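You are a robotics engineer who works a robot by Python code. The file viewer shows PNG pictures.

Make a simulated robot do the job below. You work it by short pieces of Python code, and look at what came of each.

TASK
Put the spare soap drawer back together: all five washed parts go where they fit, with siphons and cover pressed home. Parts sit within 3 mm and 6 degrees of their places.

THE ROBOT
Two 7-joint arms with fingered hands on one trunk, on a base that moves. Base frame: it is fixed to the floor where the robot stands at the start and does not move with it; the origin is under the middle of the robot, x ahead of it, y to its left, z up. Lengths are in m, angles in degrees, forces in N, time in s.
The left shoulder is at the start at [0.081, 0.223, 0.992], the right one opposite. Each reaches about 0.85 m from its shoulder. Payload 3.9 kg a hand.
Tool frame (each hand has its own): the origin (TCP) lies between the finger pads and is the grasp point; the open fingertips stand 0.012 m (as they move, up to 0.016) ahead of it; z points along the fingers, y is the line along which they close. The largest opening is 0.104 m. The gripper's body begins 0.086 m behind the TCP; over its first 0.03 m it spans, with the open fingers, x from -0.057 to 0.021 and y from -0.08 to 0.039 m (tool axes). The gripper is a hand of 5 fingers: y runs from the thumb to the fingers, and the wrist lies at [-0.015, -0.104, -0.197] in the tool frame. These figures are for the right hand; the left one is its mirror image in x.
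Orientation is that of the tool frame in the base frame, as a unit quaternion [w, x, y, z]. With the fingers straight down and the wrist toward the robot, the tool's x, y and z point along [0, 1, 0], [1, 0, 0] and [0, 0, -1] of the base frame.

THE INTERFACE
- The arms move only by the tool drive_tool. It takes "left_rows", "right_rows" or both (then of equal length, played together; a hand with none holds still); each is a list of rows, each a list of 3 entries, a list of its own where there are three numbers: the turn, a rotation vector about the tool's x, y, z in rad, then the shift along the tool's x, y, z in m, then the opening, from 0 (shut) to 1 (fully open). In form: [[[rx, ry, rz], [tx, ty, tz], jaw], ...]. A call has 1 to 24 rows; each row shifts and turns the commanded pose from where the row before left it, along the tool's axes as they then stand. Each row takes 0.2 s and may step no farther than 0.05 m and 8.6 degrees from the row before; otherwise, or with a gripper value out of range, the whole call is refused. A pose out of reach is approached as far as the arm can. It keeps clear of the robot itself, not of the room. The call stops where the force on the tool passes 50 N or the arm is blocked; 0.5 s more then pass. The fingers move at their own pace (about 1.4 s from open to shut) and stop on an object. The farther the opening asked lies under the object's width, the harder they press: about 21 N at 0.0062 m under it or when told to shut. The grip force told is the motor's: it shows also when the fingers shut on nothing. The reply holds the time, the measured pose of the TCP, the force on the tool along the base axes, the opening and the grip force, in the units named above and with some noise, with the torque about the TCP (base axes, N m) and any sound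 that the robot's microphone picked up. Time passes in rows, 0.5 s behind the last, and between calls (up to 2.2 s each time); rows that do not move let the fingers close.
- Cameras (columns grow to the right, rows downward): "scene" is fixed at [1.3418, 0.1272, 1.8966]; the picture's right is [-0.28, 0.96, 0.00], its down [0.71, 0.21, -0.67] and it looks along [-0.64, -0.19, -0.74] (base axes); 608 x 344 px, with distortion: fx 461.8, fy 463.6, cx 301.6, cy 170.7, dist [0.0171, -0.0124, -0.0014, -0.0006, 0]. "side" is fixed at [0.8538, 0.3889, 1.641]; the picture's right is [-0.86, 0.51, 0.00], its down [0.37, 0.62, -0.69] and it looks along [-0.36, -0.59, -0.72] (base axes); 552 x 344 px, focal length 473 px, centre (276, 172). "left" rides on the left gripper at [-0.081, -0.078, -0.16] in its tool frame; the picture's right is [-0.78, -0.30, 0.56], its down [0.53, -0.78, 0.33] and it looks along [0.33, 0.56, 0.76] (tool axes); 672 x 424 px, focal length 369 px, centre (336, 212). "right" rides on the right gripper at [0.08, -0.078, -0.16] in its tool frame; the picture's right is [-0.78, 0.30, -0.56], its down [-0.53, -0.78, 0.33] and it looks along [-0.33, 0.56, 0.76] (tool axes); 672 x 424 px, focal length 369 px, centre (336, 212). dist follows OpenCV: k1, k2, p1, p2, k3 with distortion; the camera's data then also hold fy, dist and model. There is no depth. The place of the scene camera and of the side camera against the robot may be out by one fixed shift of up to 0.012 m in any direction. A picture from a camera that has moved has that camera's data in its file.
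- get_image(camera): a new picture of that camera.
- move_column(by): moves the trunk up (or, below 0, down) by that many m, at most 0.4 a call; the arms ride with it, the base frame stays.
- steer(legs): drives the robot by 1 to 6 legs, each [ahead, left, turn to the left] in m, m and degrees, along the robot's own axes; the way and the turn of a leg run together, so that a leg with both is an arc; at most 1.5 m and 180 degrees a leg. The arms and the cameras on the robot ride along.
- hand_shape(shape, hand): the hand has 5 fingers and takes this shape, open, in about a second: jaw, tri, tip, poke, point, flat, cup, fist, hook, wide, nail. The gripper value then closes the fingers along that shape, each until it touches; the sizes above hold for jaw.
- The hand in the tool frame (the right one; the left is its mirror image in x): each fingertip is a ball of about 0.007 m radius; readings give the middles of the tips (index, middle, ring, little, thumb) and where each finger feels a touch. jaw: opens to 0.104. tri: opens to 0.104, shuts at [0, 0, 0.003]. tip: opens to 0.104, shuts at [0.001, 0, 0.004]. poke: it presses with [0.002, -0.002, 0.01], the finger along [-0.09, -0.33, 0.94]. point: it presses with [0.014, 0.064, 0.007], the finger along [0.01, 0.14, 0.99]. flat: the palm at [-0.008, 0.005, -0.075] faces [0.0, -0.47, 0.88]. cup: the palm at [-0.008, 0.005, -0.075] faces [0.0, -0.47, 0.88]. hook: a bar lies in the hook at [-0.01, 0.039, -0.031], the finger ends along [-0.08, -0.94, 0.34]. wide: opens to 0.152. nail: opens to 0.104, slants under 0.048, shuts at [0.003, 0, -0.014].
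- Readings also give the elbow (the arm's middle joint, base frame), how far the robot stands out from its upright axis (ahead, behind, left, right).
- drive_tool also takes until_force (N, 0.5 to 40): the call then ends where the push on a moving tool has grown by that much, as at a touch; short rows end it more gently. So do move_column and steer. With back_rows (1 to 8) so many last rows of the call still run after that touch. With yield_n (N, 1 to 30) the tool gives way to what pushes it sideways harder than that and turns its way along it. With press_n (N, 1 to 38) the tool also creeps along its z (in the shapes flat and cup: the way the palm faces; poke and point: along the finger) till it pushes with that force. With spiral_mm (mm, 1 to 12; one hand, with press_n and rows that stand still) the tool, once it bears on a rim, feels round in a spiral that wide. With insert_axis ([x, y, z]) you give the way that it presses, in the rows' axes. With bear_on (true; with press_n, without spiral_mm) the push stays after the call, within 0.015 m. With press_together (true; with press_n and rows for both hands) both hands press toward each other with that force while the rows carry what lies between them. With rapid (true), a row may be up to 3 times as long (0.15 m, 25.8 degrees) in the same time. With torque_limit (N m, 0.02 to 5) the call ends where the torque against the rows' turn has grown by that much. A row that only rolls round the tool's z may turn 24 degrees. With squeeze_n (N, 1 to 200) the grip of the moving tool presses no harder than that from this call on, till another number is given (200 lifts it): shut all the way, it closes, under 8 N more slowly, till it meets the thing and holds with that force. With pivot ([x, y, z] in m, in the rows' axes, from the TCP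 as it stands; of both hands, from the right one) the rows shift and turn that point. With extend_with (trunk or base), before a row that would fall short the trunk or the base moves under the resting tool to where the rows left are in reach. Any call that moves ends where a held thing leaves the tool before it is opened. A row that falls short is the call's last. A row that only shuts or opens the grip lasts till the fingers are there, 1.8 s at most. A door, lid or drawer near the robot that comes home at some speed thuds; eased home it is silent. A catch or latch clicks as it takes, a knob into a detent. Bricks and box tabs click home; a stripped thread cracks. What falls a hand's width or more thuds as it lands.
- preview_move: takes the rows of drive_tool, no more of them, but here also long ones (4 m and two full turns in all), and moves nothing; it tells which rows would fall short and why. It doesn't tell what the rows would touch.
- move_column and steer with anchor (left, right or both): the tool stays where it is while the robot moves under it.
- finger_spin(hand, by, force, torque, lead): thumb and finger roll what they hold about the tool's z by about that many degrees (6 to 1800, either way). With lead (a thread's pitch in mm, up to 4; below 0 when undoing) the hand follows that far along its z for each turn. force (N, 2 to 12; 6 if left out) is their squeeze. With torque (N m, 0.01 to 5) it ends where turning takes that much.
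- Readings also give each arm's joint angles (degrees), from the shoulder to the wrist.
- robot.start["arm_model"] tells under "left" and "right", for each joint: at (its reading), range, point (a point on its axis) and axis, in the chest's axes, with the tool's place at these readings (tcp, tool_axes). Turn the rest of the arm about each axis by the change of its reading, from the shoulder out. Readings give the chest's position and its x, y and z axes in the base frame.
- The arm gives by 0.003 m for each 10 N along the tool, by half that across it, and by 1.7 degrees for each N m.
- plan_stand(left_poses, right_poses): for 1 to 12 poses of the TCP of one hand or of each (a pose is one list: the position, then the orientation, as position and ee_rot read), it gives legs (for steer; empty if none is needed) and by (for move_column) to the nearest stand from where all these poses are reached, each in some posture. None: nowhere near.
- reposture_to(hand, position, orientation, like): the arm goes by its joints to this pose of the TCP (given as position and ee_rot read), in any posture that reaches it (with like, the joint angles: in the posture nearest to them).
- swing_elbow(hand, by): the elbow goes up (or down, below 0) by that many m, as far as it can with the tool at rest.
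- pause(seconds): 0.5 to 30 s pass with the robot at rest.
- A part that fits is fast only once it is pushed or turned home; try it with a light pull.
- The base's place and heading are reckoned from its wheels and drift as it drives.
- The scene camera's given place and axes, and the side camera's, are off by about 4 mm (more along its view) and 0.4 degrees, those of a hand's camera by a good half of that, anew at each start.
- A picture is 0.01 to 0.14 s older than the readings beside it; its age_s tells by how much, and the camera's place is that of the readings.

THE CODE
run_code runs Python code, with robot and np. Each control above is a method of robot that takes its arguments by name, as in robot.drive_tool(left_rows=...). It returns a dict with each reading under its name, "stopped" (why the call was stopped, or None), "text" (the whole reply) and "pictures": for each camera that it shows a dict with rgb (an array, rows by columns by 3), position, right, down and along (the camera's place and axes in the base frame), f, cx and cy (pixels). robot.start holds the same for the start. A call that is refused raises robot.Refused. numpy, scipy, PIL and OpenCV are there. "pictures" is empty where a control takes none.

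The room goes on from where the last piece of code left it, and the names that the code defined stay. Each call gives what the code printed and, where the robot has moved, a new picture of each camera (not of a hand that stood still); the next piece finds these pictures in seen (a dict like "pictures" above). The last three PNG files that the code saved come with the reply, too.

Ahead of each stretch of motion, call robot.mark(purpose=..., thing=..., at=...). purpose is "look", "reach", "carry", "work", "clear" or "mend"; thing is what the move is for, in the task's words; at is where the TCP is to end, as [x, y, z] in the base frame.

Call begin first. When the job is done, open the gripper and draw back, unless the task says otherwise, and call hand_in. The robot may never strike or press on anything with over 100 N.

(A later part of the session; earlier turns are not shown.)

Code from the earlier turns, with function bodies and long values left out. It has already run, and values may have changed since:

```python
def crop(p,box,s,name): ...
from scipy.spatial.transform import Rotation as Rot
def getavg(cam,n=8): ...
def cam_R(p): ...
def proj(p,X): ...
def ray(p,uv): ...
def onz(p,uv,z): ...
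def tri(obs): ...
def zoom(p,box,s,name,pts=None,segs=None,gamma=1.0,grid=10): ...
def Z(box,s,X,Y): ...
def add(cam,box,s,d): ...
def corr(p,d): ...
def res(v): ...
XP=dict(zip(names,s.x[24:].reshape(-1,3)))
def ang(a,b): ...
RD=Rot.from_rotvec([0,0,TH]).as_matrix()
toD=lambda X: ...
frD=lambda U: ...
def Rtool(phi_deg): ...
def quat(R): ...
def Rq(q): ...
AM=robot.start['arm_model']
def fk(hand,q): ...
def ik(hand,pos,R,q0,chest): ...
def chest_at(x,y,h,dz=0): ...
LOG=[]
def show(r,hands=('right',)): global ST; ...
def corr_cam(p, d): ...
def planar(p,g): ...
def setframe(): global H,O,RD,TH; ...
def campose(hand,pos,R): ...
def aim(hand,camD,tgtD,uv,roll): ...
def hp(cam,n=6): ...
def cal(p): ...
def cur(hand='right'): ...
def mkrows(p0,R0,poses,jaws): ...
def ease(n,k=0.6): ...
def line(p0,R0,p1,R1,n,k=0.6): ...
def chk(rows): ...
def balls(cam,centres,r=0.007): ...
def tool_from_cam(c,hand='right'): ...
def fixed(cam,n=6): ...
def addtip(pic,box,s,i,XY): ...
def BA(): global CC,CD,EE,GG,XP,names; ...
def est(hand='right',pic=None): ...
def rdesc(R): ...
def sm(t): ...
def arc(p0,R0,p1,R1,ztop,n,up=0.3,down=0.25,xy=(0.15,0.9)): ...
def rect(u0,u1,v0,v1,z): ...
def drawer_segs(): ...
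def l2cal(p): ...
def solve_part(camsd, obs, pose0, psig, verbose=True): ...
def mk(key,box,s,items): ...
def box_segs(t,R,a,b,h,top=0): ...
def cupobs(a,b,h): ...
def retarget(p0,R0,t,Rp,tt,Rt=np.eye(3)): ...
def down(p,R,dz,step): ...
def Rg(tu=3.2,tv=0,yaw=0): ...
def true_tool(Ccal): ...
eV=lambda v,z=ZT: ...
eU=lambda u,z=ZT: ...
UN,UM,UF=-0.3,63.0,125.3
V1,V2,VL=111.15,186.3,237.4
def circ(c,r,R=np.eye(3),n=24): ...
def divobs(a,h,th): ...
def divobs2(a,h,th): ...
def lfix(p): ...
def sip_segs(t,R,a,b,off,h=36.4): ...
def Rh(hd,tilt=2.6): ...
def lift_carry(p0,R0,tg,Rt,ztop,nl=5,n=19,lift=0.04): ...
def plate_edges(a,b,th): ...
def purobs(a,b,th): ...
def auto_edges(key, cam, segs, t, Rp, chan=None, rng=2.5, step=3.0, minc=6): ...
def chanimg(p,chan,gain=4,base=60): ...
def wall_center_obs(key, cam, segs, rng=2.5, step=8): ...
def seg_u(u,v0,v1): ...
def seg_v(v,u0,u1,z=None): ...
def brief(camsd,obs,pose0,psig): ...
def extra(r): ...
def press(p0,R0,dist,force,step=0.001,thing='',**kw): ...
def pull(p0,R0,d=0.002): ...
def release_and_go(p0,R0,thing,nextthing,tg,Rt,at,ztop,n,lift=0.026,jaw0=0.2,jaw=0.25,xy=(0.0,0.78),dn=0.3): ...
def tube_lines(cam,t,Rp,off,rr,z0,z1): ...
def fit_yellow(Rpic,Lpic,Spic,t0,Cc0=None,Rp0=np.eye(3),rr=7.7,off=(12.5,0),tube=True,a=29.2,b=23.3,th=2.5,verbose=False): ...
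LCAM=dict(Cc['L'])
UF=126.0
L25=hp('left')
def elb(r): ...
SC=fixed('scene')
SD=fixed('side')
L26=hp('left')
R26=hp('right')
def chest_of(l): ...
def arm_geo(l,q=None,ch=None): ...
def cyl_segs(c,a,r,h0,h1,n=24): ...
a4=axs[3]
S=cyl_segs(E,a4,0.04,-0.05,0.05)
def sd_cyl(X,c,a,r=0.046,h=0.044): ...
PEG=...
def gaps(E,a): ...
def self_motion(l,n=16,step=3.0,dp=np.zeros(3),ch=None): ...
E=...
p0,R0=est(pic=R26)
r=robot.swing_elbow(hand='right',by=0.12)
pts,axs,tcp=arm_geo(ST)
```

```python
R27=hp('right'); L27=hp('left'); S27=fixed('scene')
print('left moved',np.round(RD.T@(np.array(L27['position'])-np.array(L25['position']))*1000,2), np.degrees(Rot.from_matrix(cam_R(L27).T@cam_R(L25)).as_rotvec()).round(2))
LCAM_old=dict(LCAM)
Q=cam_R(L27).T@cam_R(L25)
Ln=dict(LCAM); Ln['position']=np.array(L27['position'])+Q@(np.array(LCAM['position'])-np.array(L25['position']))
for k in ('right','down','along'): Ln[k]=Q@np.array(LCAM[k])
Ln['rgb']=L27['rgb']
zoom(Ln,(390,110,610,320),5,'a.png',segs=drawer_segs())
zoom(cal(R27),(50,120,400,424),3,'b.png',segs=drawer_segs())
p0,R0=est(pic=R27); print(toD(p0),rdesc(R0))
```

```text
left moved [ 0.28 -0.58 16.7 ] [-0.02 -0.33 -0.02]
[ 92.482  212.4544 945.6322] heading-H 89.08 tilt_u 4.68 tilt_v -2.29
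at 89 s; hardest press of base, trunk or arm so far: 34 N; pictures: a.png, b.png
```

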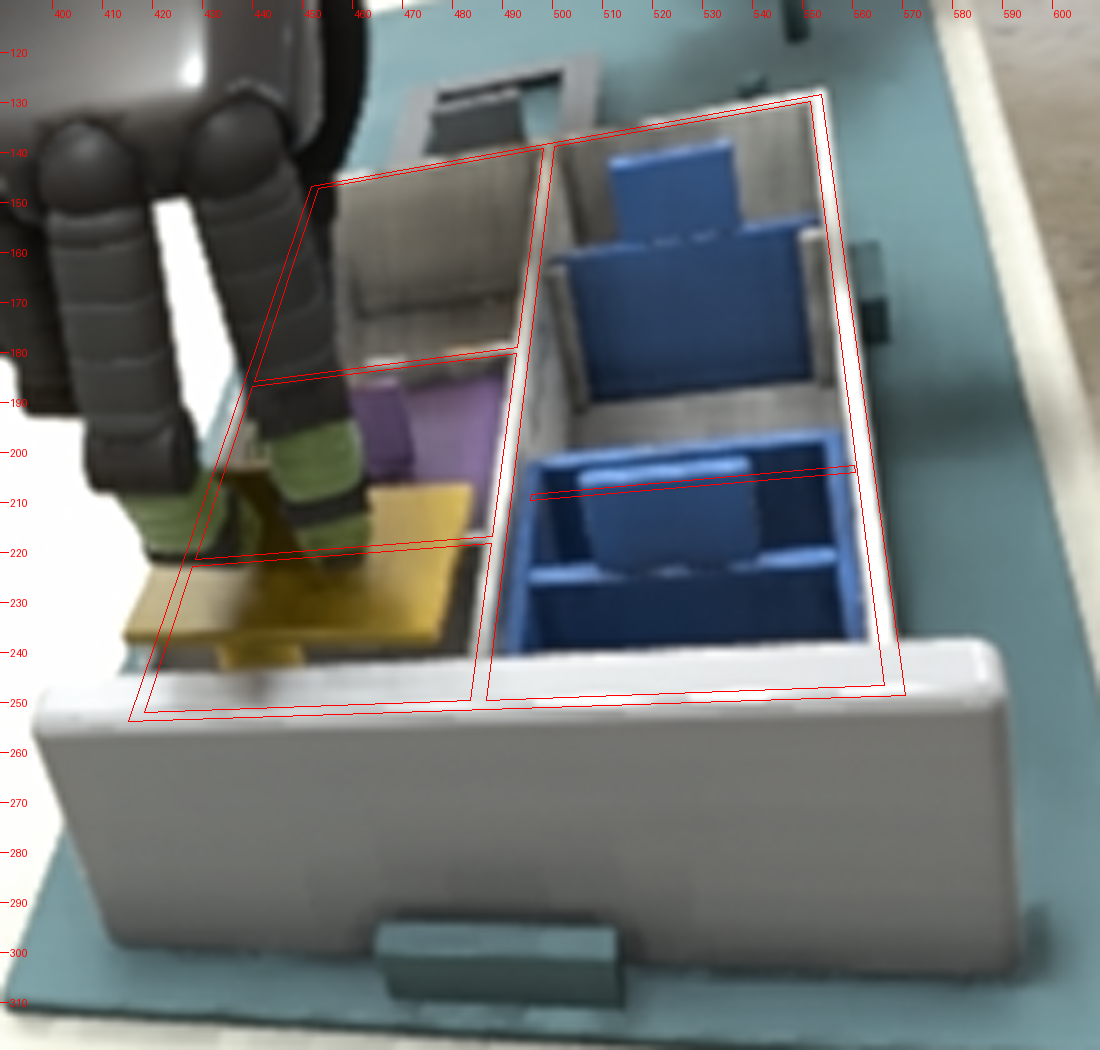

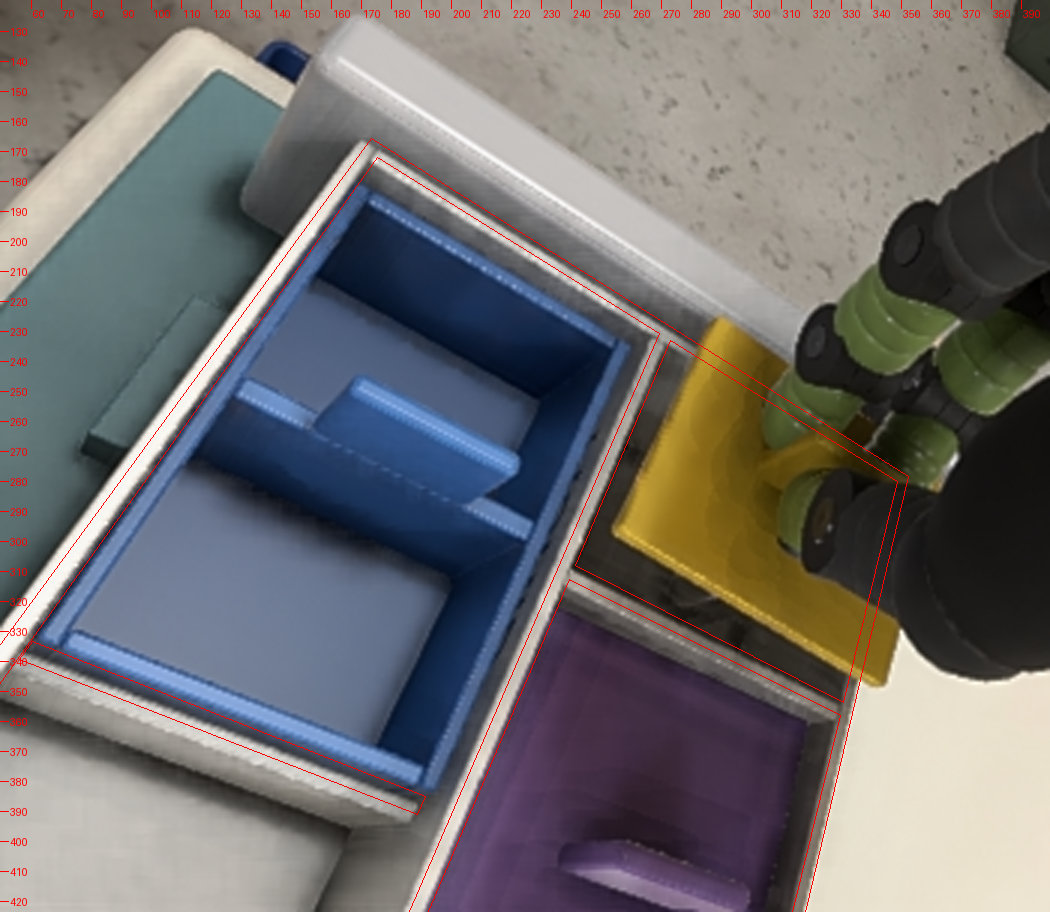

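```python
LCAM=dict(Ln)
t,Rp,Cc=fit_yellow(R27,L27,S27,(94.4,212.5,931.2),tube=False)
t,Rp,Cc=fit_yellow(R27,L27,S27,tuple(t),Cc0=Cc,Rp0=Rp,tube=False,verbose=True)
segs=box_segs(t,Rp,29.2,23.3,2.5)
zoom(Cc['L'],(400,180,500,260),10,'a.png',segs=segs+drawer_segs())
zoom(Cc['R'],(220,210,370,380),6,'b.png',segs=segs+drawer_segs())
zoom(Cc['S'],(345,215,405,275),16,'c.png',segs=segs)
print(toD(true_tool(Cc['R'])[0]),rdesc(true_tool(Cc['R'])[1]))
```

```text
part [ 94.76 213.1  931.91] rot [ 0.08 -0.3  -2.89] tube bottom [107.42 212.51 897.97]
part [ 94.76 213.09 931.91] rot(u,v,z) [ 0.08 -0.3  -2.89] sd [0.16 0.17 0.33] [0.45 0.51 0.29]
  R [ 1.1 -0.2  0.8] [ 0.02 -0.04  0.01] [[0.2], [0.1], [0.1], [-0.0], [0.0], [0.0], [0.0], [-0.0], [0.0], [-0.0], [-0.2], [0.1], [-0.1], [-0.1], [-0.1], [-0.1], [-0.2], [-0.2], [-0.3], [-0.2], [0.2], [0.1], [0.1], [0.1], [0.1], [0.0], [-0.0], [-0.1], [-0.1], [-0.1], [-0.2], [-0.2], [-0.4], [0.1], [0.1], [0.1], [0.2], [0.1], [0.1], [0.0], [-0.0], [-0.0], [-0.0], [0.0], [0.2], [0.1], [-0.8], [-0.8], [0.4], [0.5], [-0.0], [-0.0], [0.0], [0.0], [-0.0], [-0.2], [0.0], [0.1], [-0.1], [-0.1], [0.0], [0.0], [0.1], [-0.1], [-0.6], [0.5], [0.2], [-0.3], [0.1], [0.2], [-0.1], [0.5], [0.3], [0.4], [0.1], [-0.2]]
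  L [-0.3  0.4 -0.7] [ 0.08 -0.02 -0.01] [[-0.4], [-0.2], [0.1], [-0.0], [0.2], [0.1], [0.3], [0.3], [0.4], [0.6], [0.7], [-0.1], [-0.1], [0.0], [-0.0], [0.3], [0.2], [0.2], [0.6], [0.1], [0.1], [0.0], [0.0], [0.1], [0.2], [-0.1], [0.2], [0.4], [-0.0], [-0.0], [0.2], [-0.4], [-0.7], [-0.8], [-0.5], [-0.6], [-0.6]]
  S [ 1.3  0.5 -0.4] [ 0. -0.  0.] [[0.1], [-0.6], [-0.4], [-0.4], [-0.3], [-0.4], [-0.4], [0.0], [0.1], [0.4], [0.4], [0.3], [0.2], [0.0], [-0.1], [-0.2], [-0.6], [-0.1], [-0.4], [-0.4], [-0.3], [0.5], [0.3], [0.1], [-0.1], [-0.1], [0.2], [0.2], [0.7], [0.5]]
part [ 94.76 213.09 931.91] rot [ 0.08 -0.3  -2.89] tube bottom [107.43 212.51 897.98]
[ 94.1631 213.1662 945.6292] heading-H 89.09 tilt_u 4.66 tilt_v -2.32
at 89 s; hardest press of base, trunk or arm so far: 34 N; pictures: a.png, b.png, c.png
```

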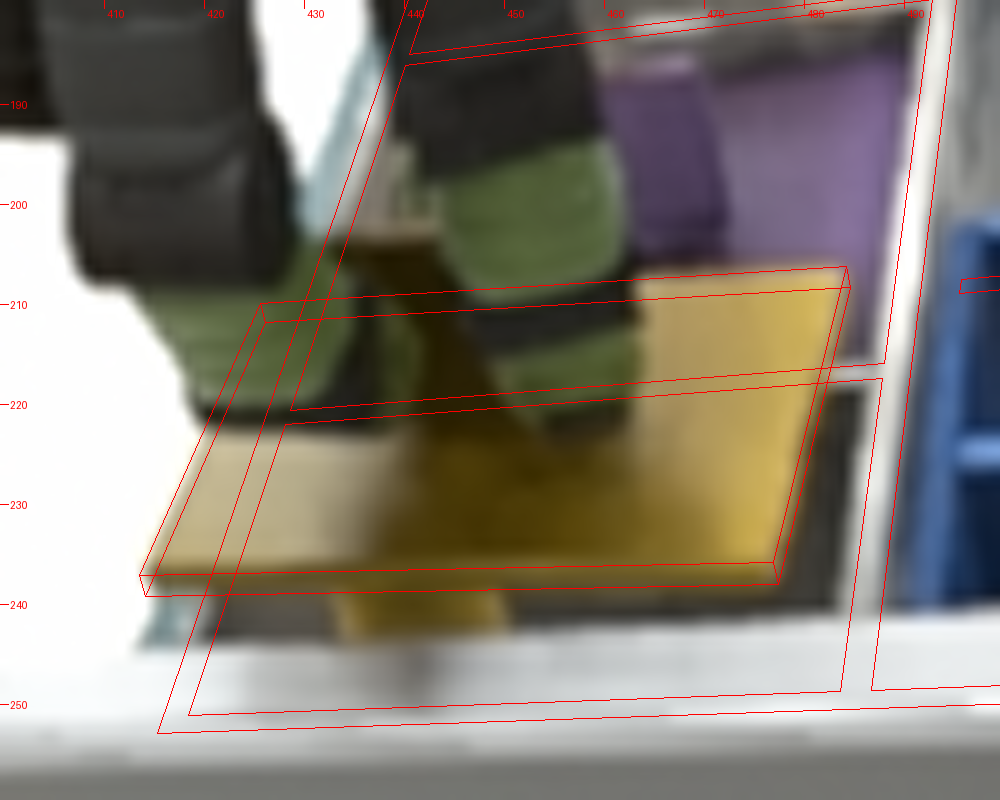

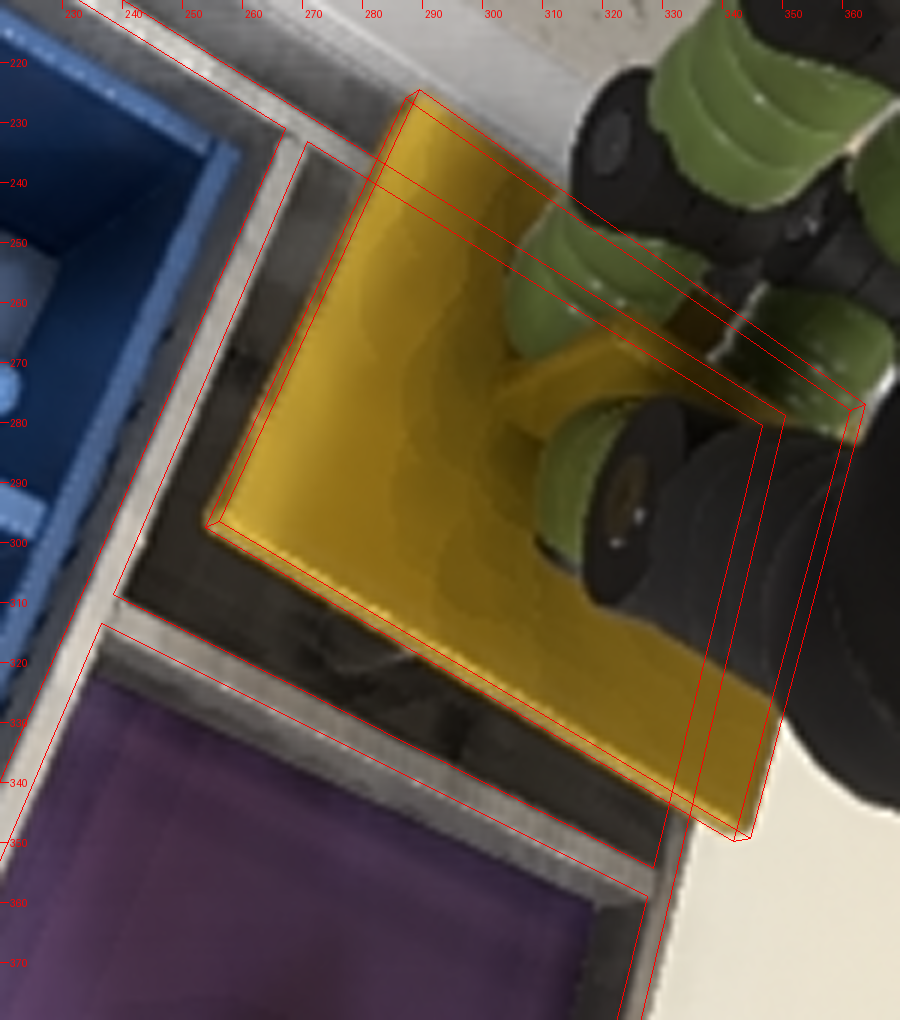

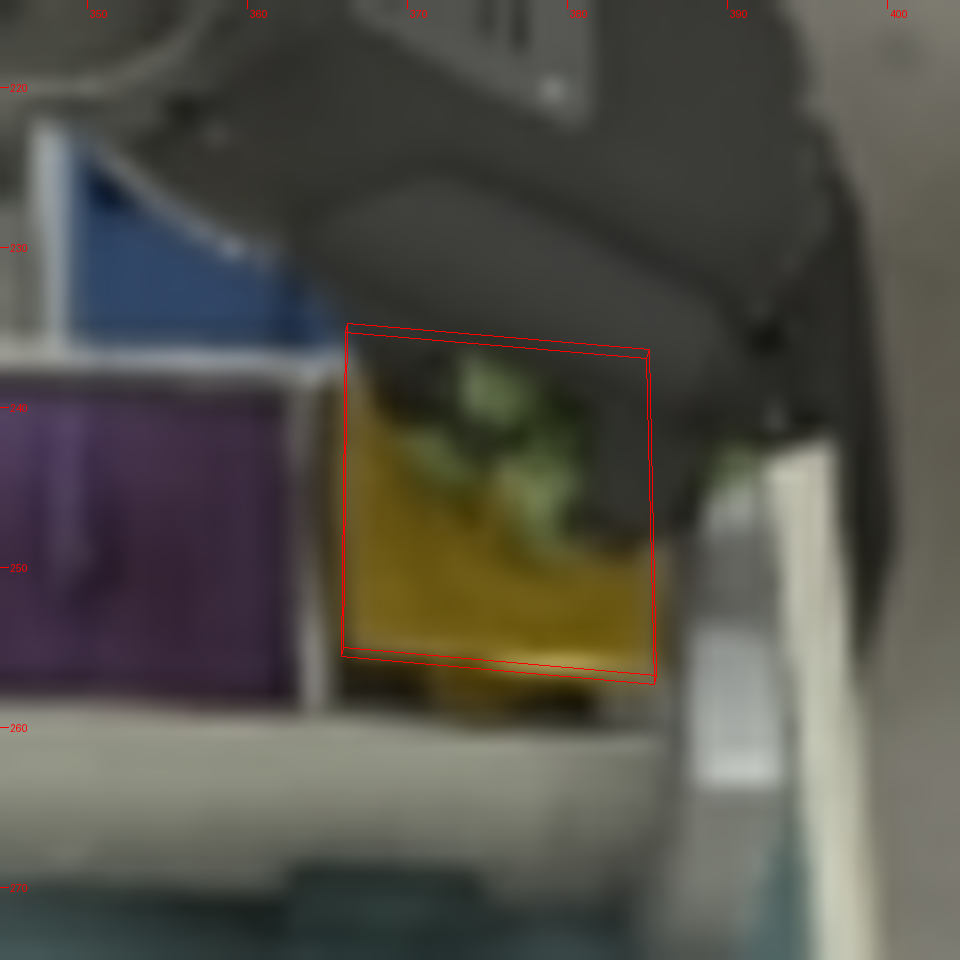

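```python
p0,R0=est(pic=R27)
p1,R1=retarget(p0,R0,t,Rp,(94.5,211.85,t[2]-5))
ps=line(p0,R0,p1,R1,3,0.0)+down(p1,R1,(t[2]-5-908.0)/1000,0.0015)
rows=mkrows(p0,R0,ps,[0]*len(ps)); print(len(rows),chk(rows),toD(p1),rdesc(R1),toD(ps[-1][0]))
print(robot.preview_move(right_rows=rows)['text'][:100])
robot.mark(purpose='carry',thing='yellow siphon',at=[float(x) for x in ps[-1][0]])
r=robot.drive_tool(right_rows=rows,until_force=3); show(r); extra(r); elb(r)
```

```text
16 (np.float64(0.0017), np.float64(1.0)) [ 92.3274 211.1176 940.6449] heading-H 91.94 tilt_u 4.70 tilt_v -1.75 [ 92.3274 211.1176 921.7335]
every row is in reach
right fingertips at the last pose, as now bent (base frame): [[0.684, 0.146, 0
t 92.2 stopped stopped in row 11 (right hand): the force on the tool changed by as much as was asked; the commanded pose now lies on the row's line, as far along as the tool got
right pos [ 91.3 211.9 933.3] F [0.0, 0.5, 0.0] M [-0.03, 0.03, -0.01] w 0.0001 grip 20.0 q [107.6, 25.0, -77.7, 91.0, 110.7, -65.7, -26.2]
['hardest press of base, trunk or arm so far: 34 N', 'stops so far: 1', "stopped in row 11 (right hand): the force on the tool changed by as much as was asked; the commanded pose now lies on the row's line, as far along as the tool got"]
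elbow [ -30. -173. 1049.] chest [0.2511, -0.0002, 1.0236] roll -0.0012 tips [0.006, 0.0044, 0.0035] [-0.0002, -0.0082, 0.0027]
at 92 s; hardest press of base, trunk or arm so far: 34 N; pictures: scene, right, side
```

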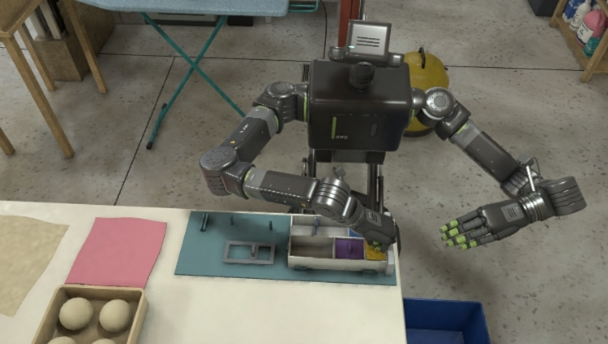

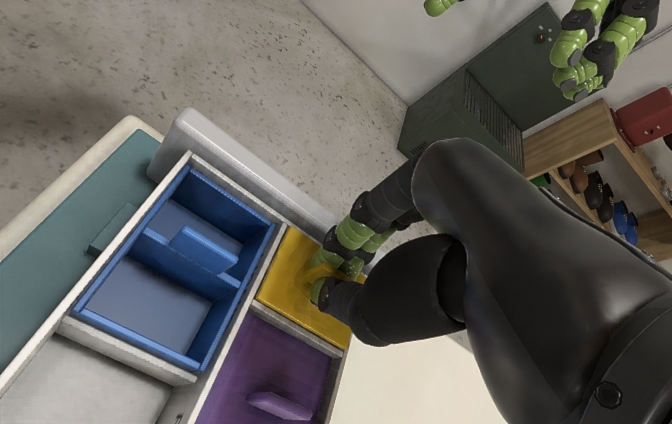

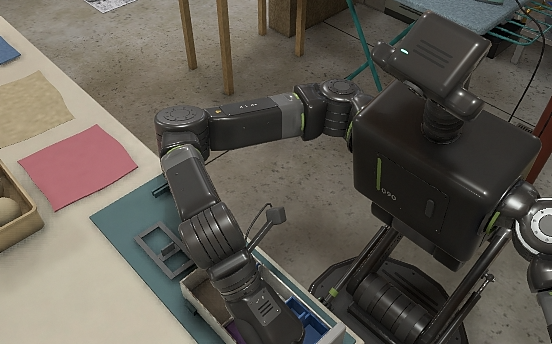

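```python
R28=hp('right'); L28=hp('left'); S28=fixed('scene')
t,Rp,Cc=fit_yellow(R28,L28,S28,(94.0,212.3,919.2),tube=False)
t,Rp,Cc=fit_yellow(R28,L28,S28,tuple(t),Cc0=Cc,Rp0=Rp,tube=False,verbose=False)
segs=box_segs(t,Rp,29.2,23.3,2.5)
zoom(Cc['L'],(400,180,500,260),10,'a.png',gamma=0.8)
zoom(Cc['R'],(230,210,370,370),7,'b.png',gamma=0.7)
zoom(Cc['R'],(230,210,370,370),7,'c.png',segs=segs+drawer_segs(),gamma=0.7)
print(toD(true_tool(Cc['R'])[0]),rdesc(true_tool(Cc['R'])[1])); p0,R0=est(pic=R28); print(toD(p0))
for s in ((-1,-1),(-1,1),(1,-1),(1,1)): print(s,(t+Rp@[29.2*s[0],23.3*s[1],-2.5]).round(1))
print(ST['right_fingertips'],ST['right_touch'])
```

```text
part [ 94.95 211.77 918.75] rot [-0.08 -0.09  0.23] tube bottom [107.51 211.78 884.77]
part [ 94.95 211.65 918.9 ] rot [ 0.13 -0.34  0.21] tube bottom [107.65 211.78 884.98]
[ 93.249  211.1361 933.0826] heading-H 91.87 tilt_u 4.53 tilt_v -1.88
[ 92.0575 210.5108 932.541 ]
(-1, -1) [ 65.9 188.3 916.2]
(-1, 1) [ 65.7 234.9 916.3]
(1, -1) [124.3 188.5 916.5]
(1, 1) [124.1 235.1 916.6]
[[0.006, 0.0044, 0.0035], [-0.0072, 0.0047, 0.0026], [-0.025, -0.0036, -0.0658], [-0.0368, -0.0064, -0.0713], [-0.0002, -0.0082, 0.0027]] [[0.0058, 0.001, 0.003], [-0.0072, 0.0019, 0.0026], None, None, [-0.0002, -0.0029, 0.0033]]
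at 92 s; hardest press of base, trunk or arm so far: 34 N; pictures: a.png, b.png, c.png
```

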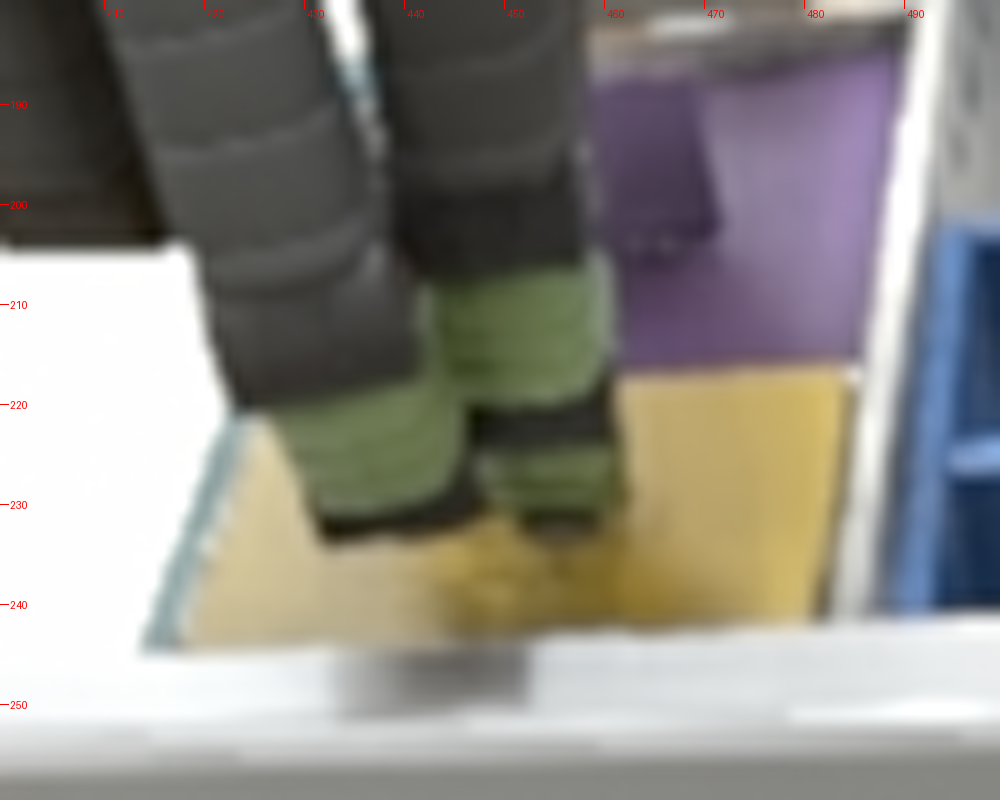

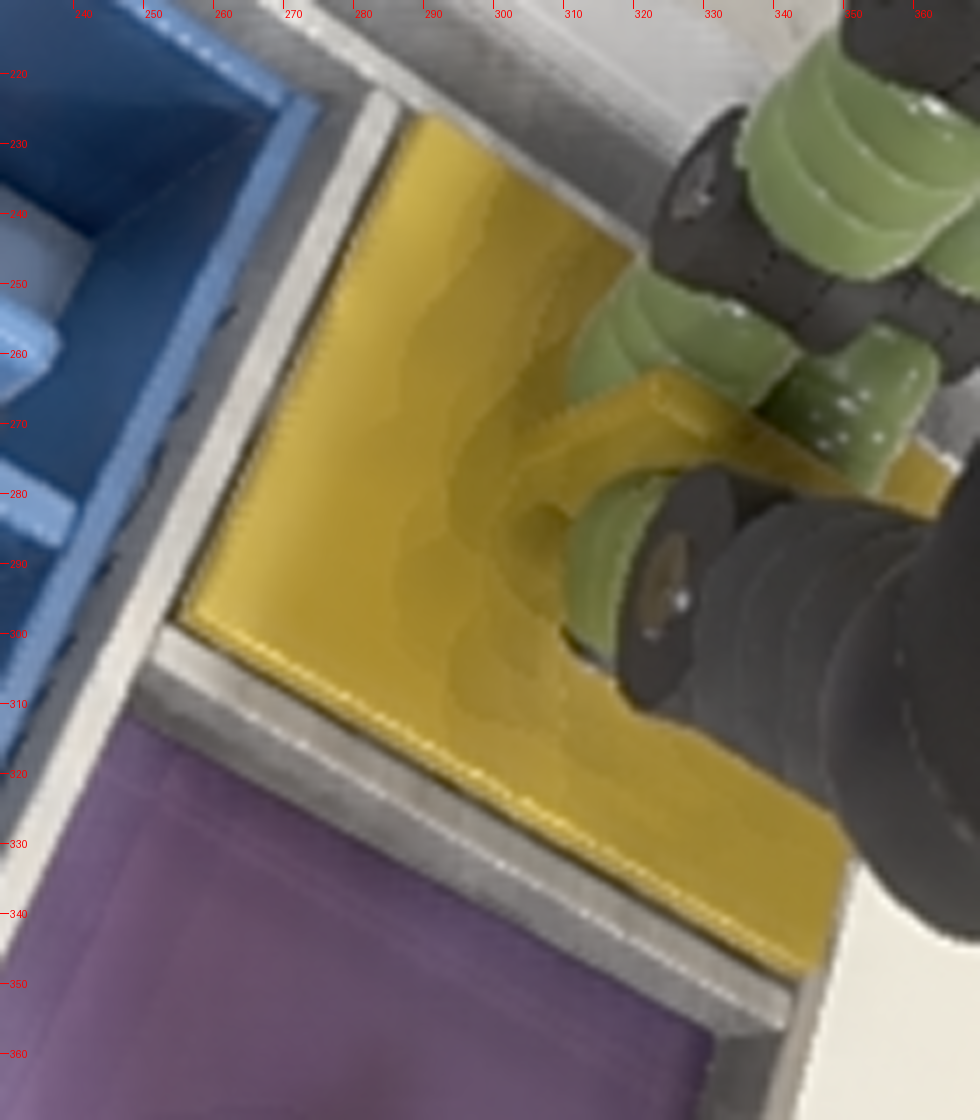

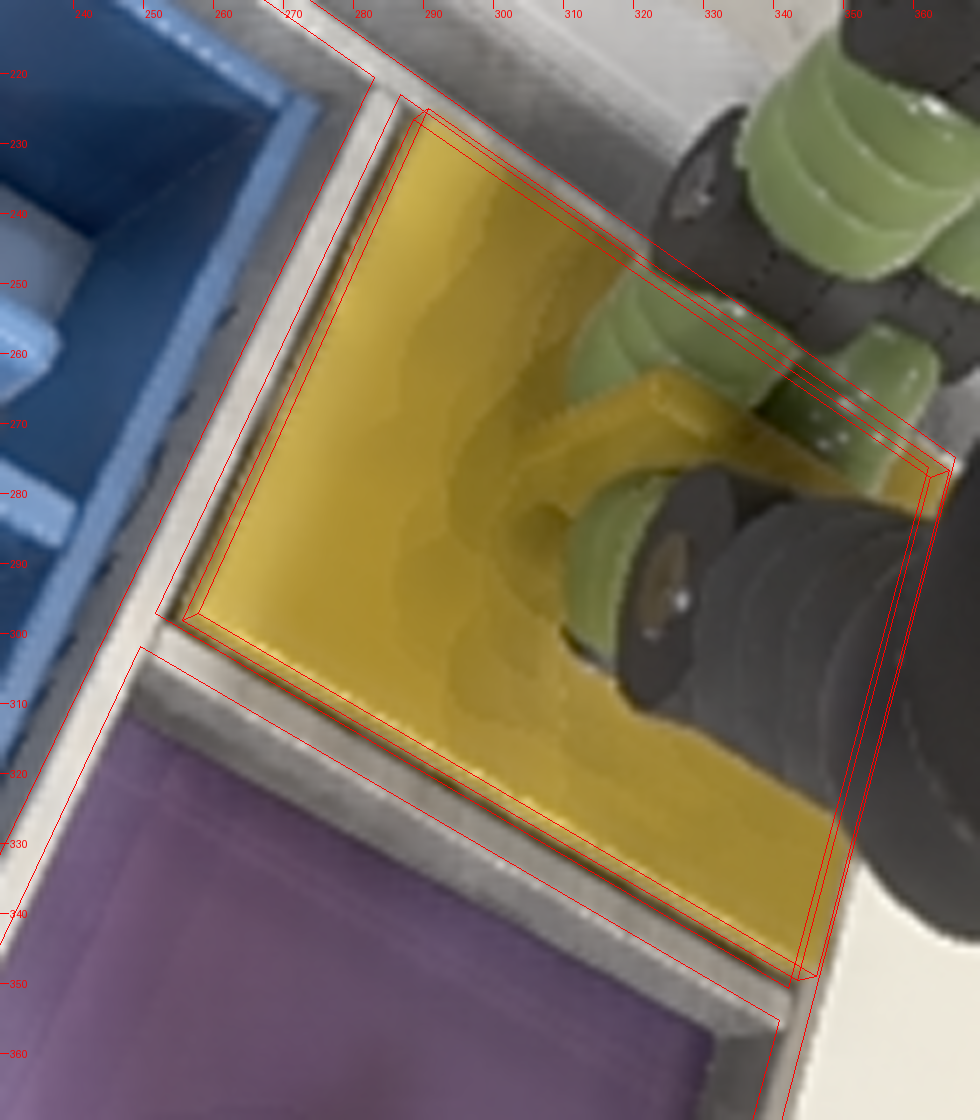

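```python
p1=p0+RD@np.array([-0.001,0.0002,0.0])
ps=[(p1,R0),(p1,R0)]+down(p1,R0,0.0108,0.0012)
rows=mkrows(p0,R0,ps,[0]*len(ps)); print(len(rows),toD(ps[-1][0]))
robot.mark(purpose='carry',thing='yellow siphon',at=[float(x) for x in ps[-1][0]])
r=robot.drive_tool(right_rows=rows,until_force=3); show(r); extra(r); elb(r)
```

```text
12 [ 91.0575 210.7108 921.741 ]
t 95.1 stopped None
right pos [ 91.2 213.1 924.5] F [0.5, 0.2, 1.5] M [-0.04, -0.01, 0.02] w 0.0001 grip 20.7 q [106.6, 25.2, -77.9, 91.6, 109.8, -64.9, -26.2]
['hardest press of base, trunk or arm so far: 34 N', 'stops so far: 1']
elbow [ -29. -174. 1043.] chest [0.251, -0.0003, 1.0237] roll -0.0012 tips [0.0062, 0.0065, 0.0043] [-0.0002, -0.0082, 0.0027]
at 95 s; hardest press of base, trunk or arm so far: 34 N; pictures: scene, right, side
```

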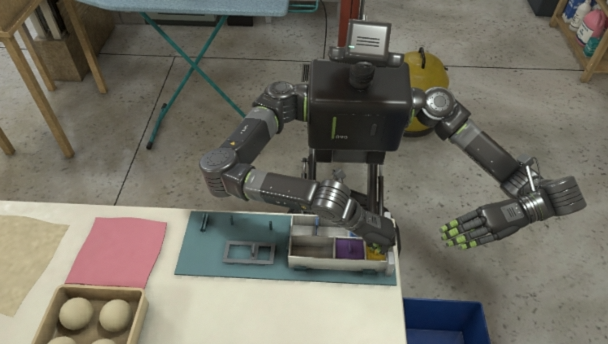

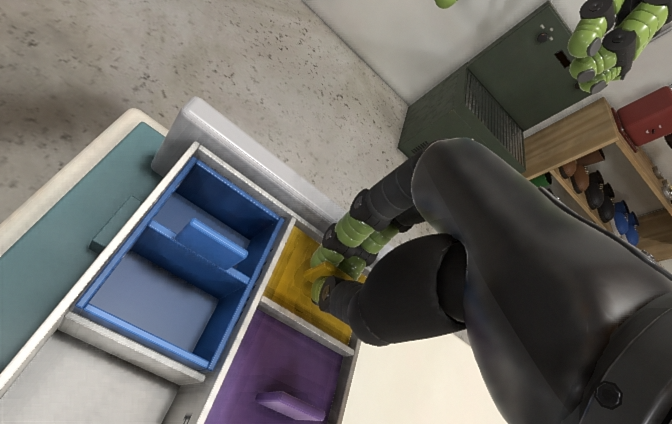

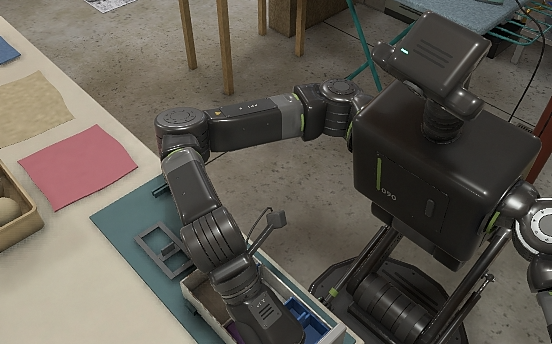

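```python
p0,R0=est(); print(toD(p0),rdesc(R0))
robot.mark(purpose='work',thing='yellow siphon',at=[float(x) for x in p0+[0,0,-0.002]])
r=press(p0,R0,0.0105,13,0.0015); elb(r)
```

```text
[ 91.9022 212.4017 924.1629] heading-H 92.01 tilt_u 4.64 tilt_v -1.92
t 97.0 stopped stopped in row 7 (right hand): the force on the tool changed by as much as was asked; the commanded pose now lies on the row's line, as far along as the tool got
right pos [ 91.5 212.1 923.4] F [1.0, -0.1, 3.0] M [-0.05, -0.01, -0.02] w 0.0001 grip 21.2 q [106.3, 25.4, -77.6, 92.0, 109.3, -64.5, -26.0]
['heard: snap', 'hardest press of base, trunk or arm so far: 34 N', 'stops so far: 1', "stopped in row 7 (right hand): the force on the tool changed by as much as was asked; the commanded pose now lies on the row's line, as far along as the tool got"]
[[0.0079, 0.0012, 0.0045], [-0.0058, 0.0011, 0.0037], None, None, [-0.0001, -0.0023, 0.0028]]
elbow [ -29. -173. 1039.] chest [0.2511, -0.0004, 1.0236] roll -0.001 tips [0.0074, 0.0059, 0.0037] [-0.0002, -0.0082, 0.0027]
at 97 s; hardest press of base, trunk or arm so far: 34 N; pictures: scene, side
```

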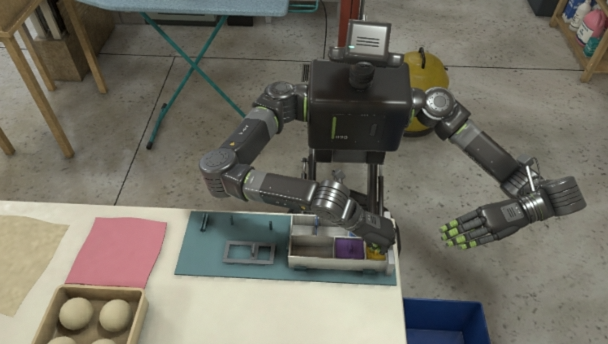

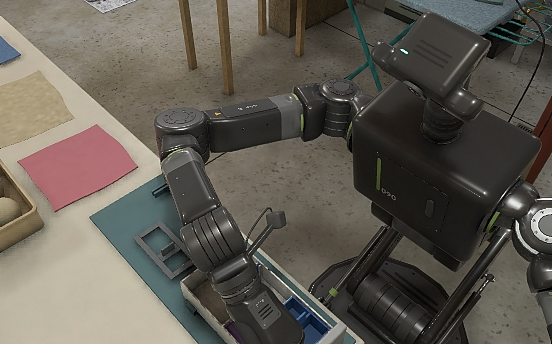

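```python
print([(l['time_s'],l['right_ft_force']) for l in LOG if 65<l['time_s']<71])
p0,R0=est(); print(toD(p0))
robot.mark(purpose='work',thing='yellow siphon',at=[float(x) for x in p0+[0,0,0.001]])
r=pull(p0,R0,0.003); elb(r)
```

```text
[(65.4, [-0.6, 0.1, -0.6]), (67.4, [0.8, 0.8, 2.4]), (68.5, [1.8, -0.3, -2.4]), (70.6, [-0.5, 0.0, -0.3])]
[ 92.1793 211.8812 923.1216]
t 98.5 stopped None
right pos [ 91.1 213.5 925.8] F [0.3, 0.2, -2.2] M [0.01, 0.0, 0.0] w 0.0001 grip 21.4 q [106.4, 25.1, -77.4, 91.6, 109.8, -65.2, -26.3]
['hardest press of base, trunk or arm so far: 34 N', 'stops so far: 1']
['left_mean force: [-0.13, 0.06, 0.17]', 'right_mean force: [2.09, 0.07, -2.3]']
elbow [ -28. -173. 1041.] chest [0.2516, -0.0003, 1.0236] roll -0.0011 tips [0.0074, 0.0059, 0.0037] [-0.0002, -0.0082, 0.0027]
at 98 s; hardest press of base, trunk or arm so far: 34 N; pictures: scene, side
```

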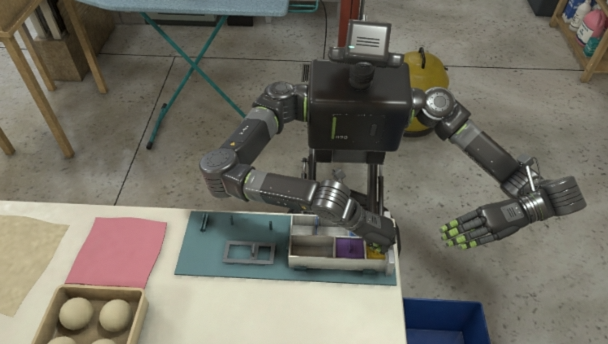

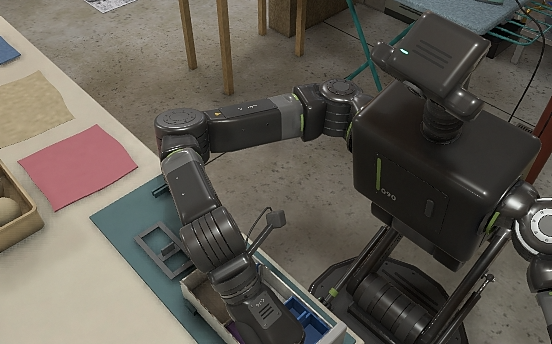

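```python
R29=hp('right'); L29=hp('left'); S29=fixed('scene')
p0,R0=est(pic=R29); print(toD(p0),rdesc(R0))
C=cal(R29)
ob=wall_center_obs('R',C,[seg_u(UN,120,232),seg_u(UM,140,232),seg_v(VL,5,58),seg_v(VL,66,85),seg_v(V2,68,120),seg_u(UF,150,180)],rng=3.5)
_,_,Cc=solve_part({'R':(C,(0.0015,0.002))},ob,(0,0,0,0,0,0),(1,1,1,1,1,1),verbose=False)
segs=box_segs(np.array([94.5,211.85,909.5]),np.eye(3),29.2,23.3,0.01)+box_segs(np.array([94.5,211.85,909.5]),np.eye(3),12.5,2,21,top=21)
zoom(Cc['R'],(230,200,380,424),5,'a.png',gamma=0.7,segs=segs)
zoom(Cc['R'],(230,200,380,424),5,'b.png',gamma=0.7)
print({k:np.round(toD(v),1) for k,v in XP.items() if k.startswith('c')})
```

```text
[ 91.4808 212.3543 925.3612] heading-H 92.30 tilt_u 4.69 tilt_v -1.84
{'cFL': array([124.8, -40.7, 874.4]), 'cFR': array([ 124.4, -167.7,  874.4]), 'cNL': array([ 62. , -40.3, 874.2]), 'cNR': array([  61.2, -167.9,  874.2]), 'ctF': array([106.2, -91.9, 894.9]), 'ctN': array([ 79.7, -92.5, 895.3])}
at 98 s; hardest press of base, trunk or arm so far: 34 N; pictures: a.png, b.png
```

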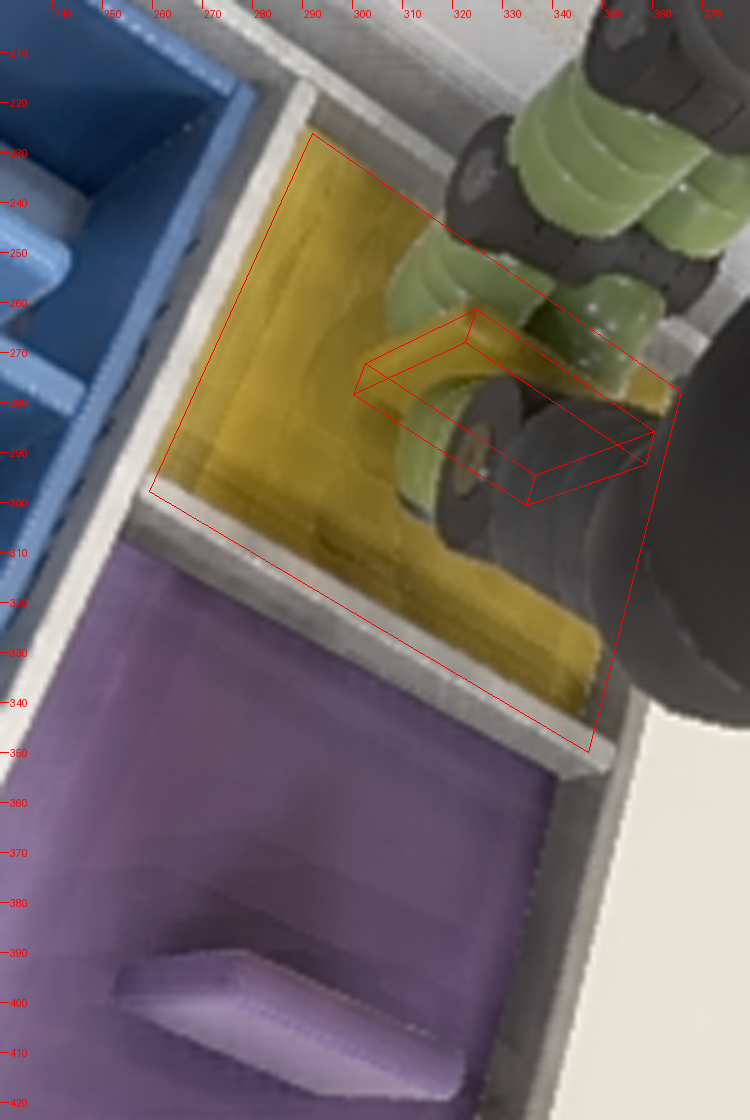

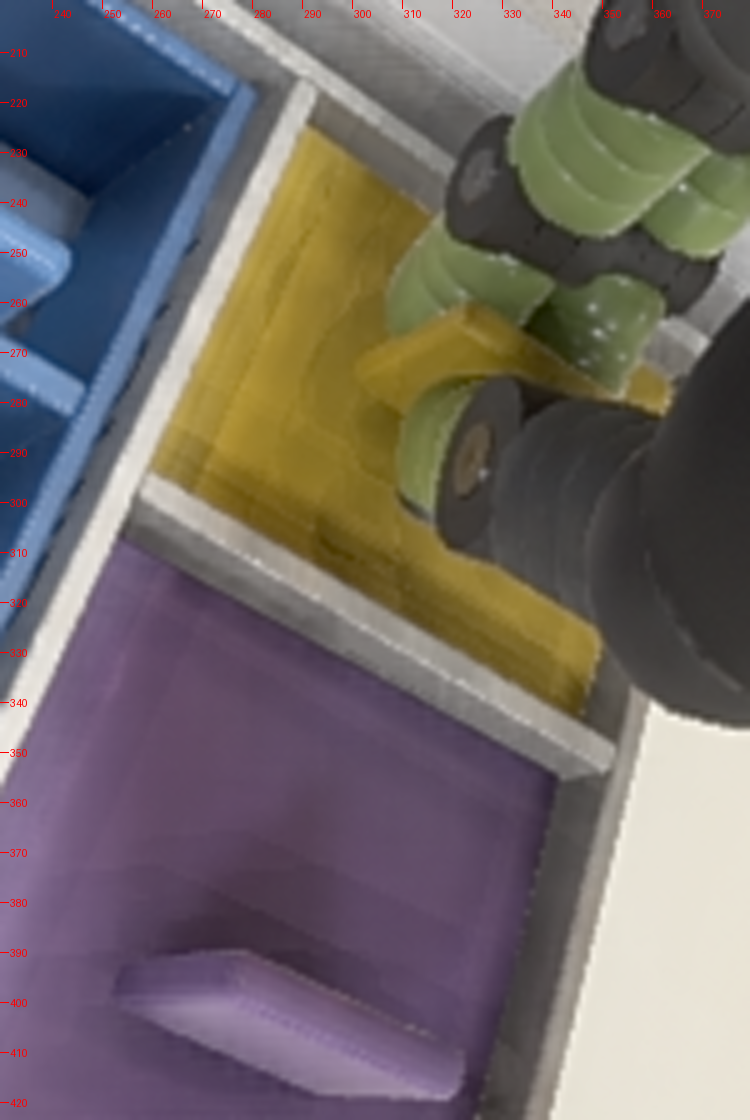

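```python
tg=frD((92.5,-93.7,914)); Rt=Rg(3.3,0,0.5); at=frD((92.5,-93.7,888.5))
release_and_go(p0,R0,'yellow siphon','cover',tg,Rt,at,0.968,14,lift=0.026,jaw0=0.1,jaw=0.22); elb(ST)
```

```text
t 100.4 stopped None
right pos [ 91.6 212.5 952.2] F [-0.8, 0.0, 0.1] M [-0.01, 0.0, -0.01] w 0.0105 grip 0.0 q [108.5, 24.3, -75.5, 89.7, 111.4, -68.0, -26.0]
['hardest press of base, trunk or arm so far: 34 N', 'stops so far: 1']
(np.float64(0.0384), np.float64(0.4))
every row is in reach
right fingertips at the last pose, as 
t 104.5 stopped None
right pos [ 90.3 -94.8 914. ] F [1.0, -1.0, -0.5] M [0.02, -0.01, -0.01] w 0.0223 grip 0.0 q [100.0, 61.5, -70.1, 90.3, 123.4, -86.4, -56.8]
['hardest press of base, trunk or arm so far: 34 N', 'stops so far: 1']
elbow [-158. -332. 1014.] chest [0.2513, -0.0014, 1.0243] roll 0.0001 tips [0.0084, 0.0186, 0.0036] [-0.0003, -0.02, 0.0029]
at 104 s; hardest press of base, trunk or arm so far: 34 N; pictures: scene, right, side
```

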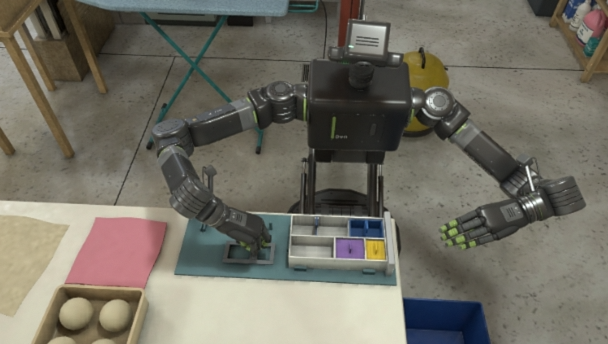

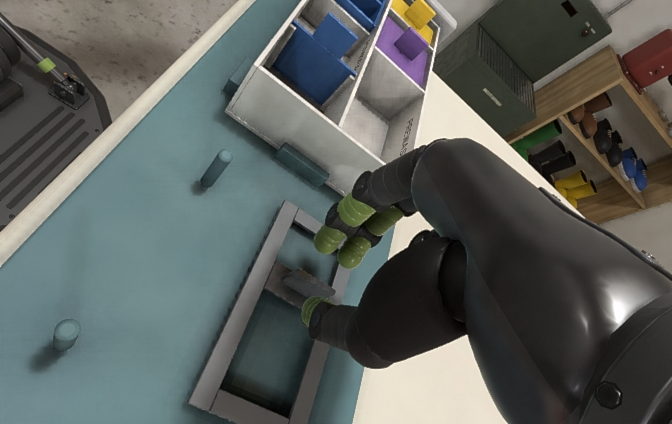

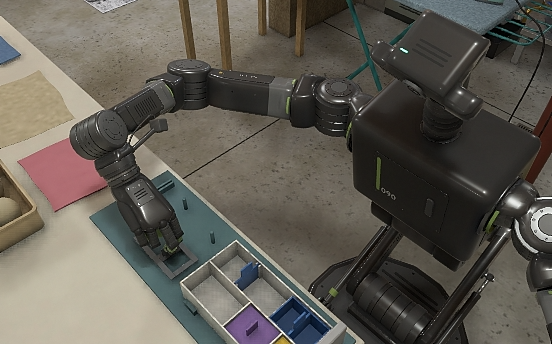

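```python
R30=hp('right'); L30=hp('left'); S30=fixed('scene'); D30=fixed('side')
p0,R0=est(pic=R30); print(toD(p0),rdesc(R0), toD(true_tool(cal(R30))[0]))
tc=np.array([93.1,-104.15,874.4])
def cover_segs(t,R,tabv=11.95):
    return box_segs(t,R,31.5,63.65,3)+box_segs(t+R@np.array([0,tabv,0]),R,13.2,2,20.6,top=20.6)
zoom(cal(R30),(170,180,390,424),4,'a.png',gamma=0.6,segs=cover_segs(tc,np.eye(3)))
zoom(cal(R30),(170,180,390,424),4,'b.png',gamma=0.6)
zoom(D30,(170,230,350,344),6,'c.png',gamma=0.9)
```

```text
[ 91.4648 -95.461  913.6861] heading-H 90.28 tilt_u 3.22 tilt_v 0.12 [ 92.2287 -95.9018 913.4768]
at 104 s; hardest press of base, trunk or arm so far: 34 N; pictures: a.png, b.png, c.png
```

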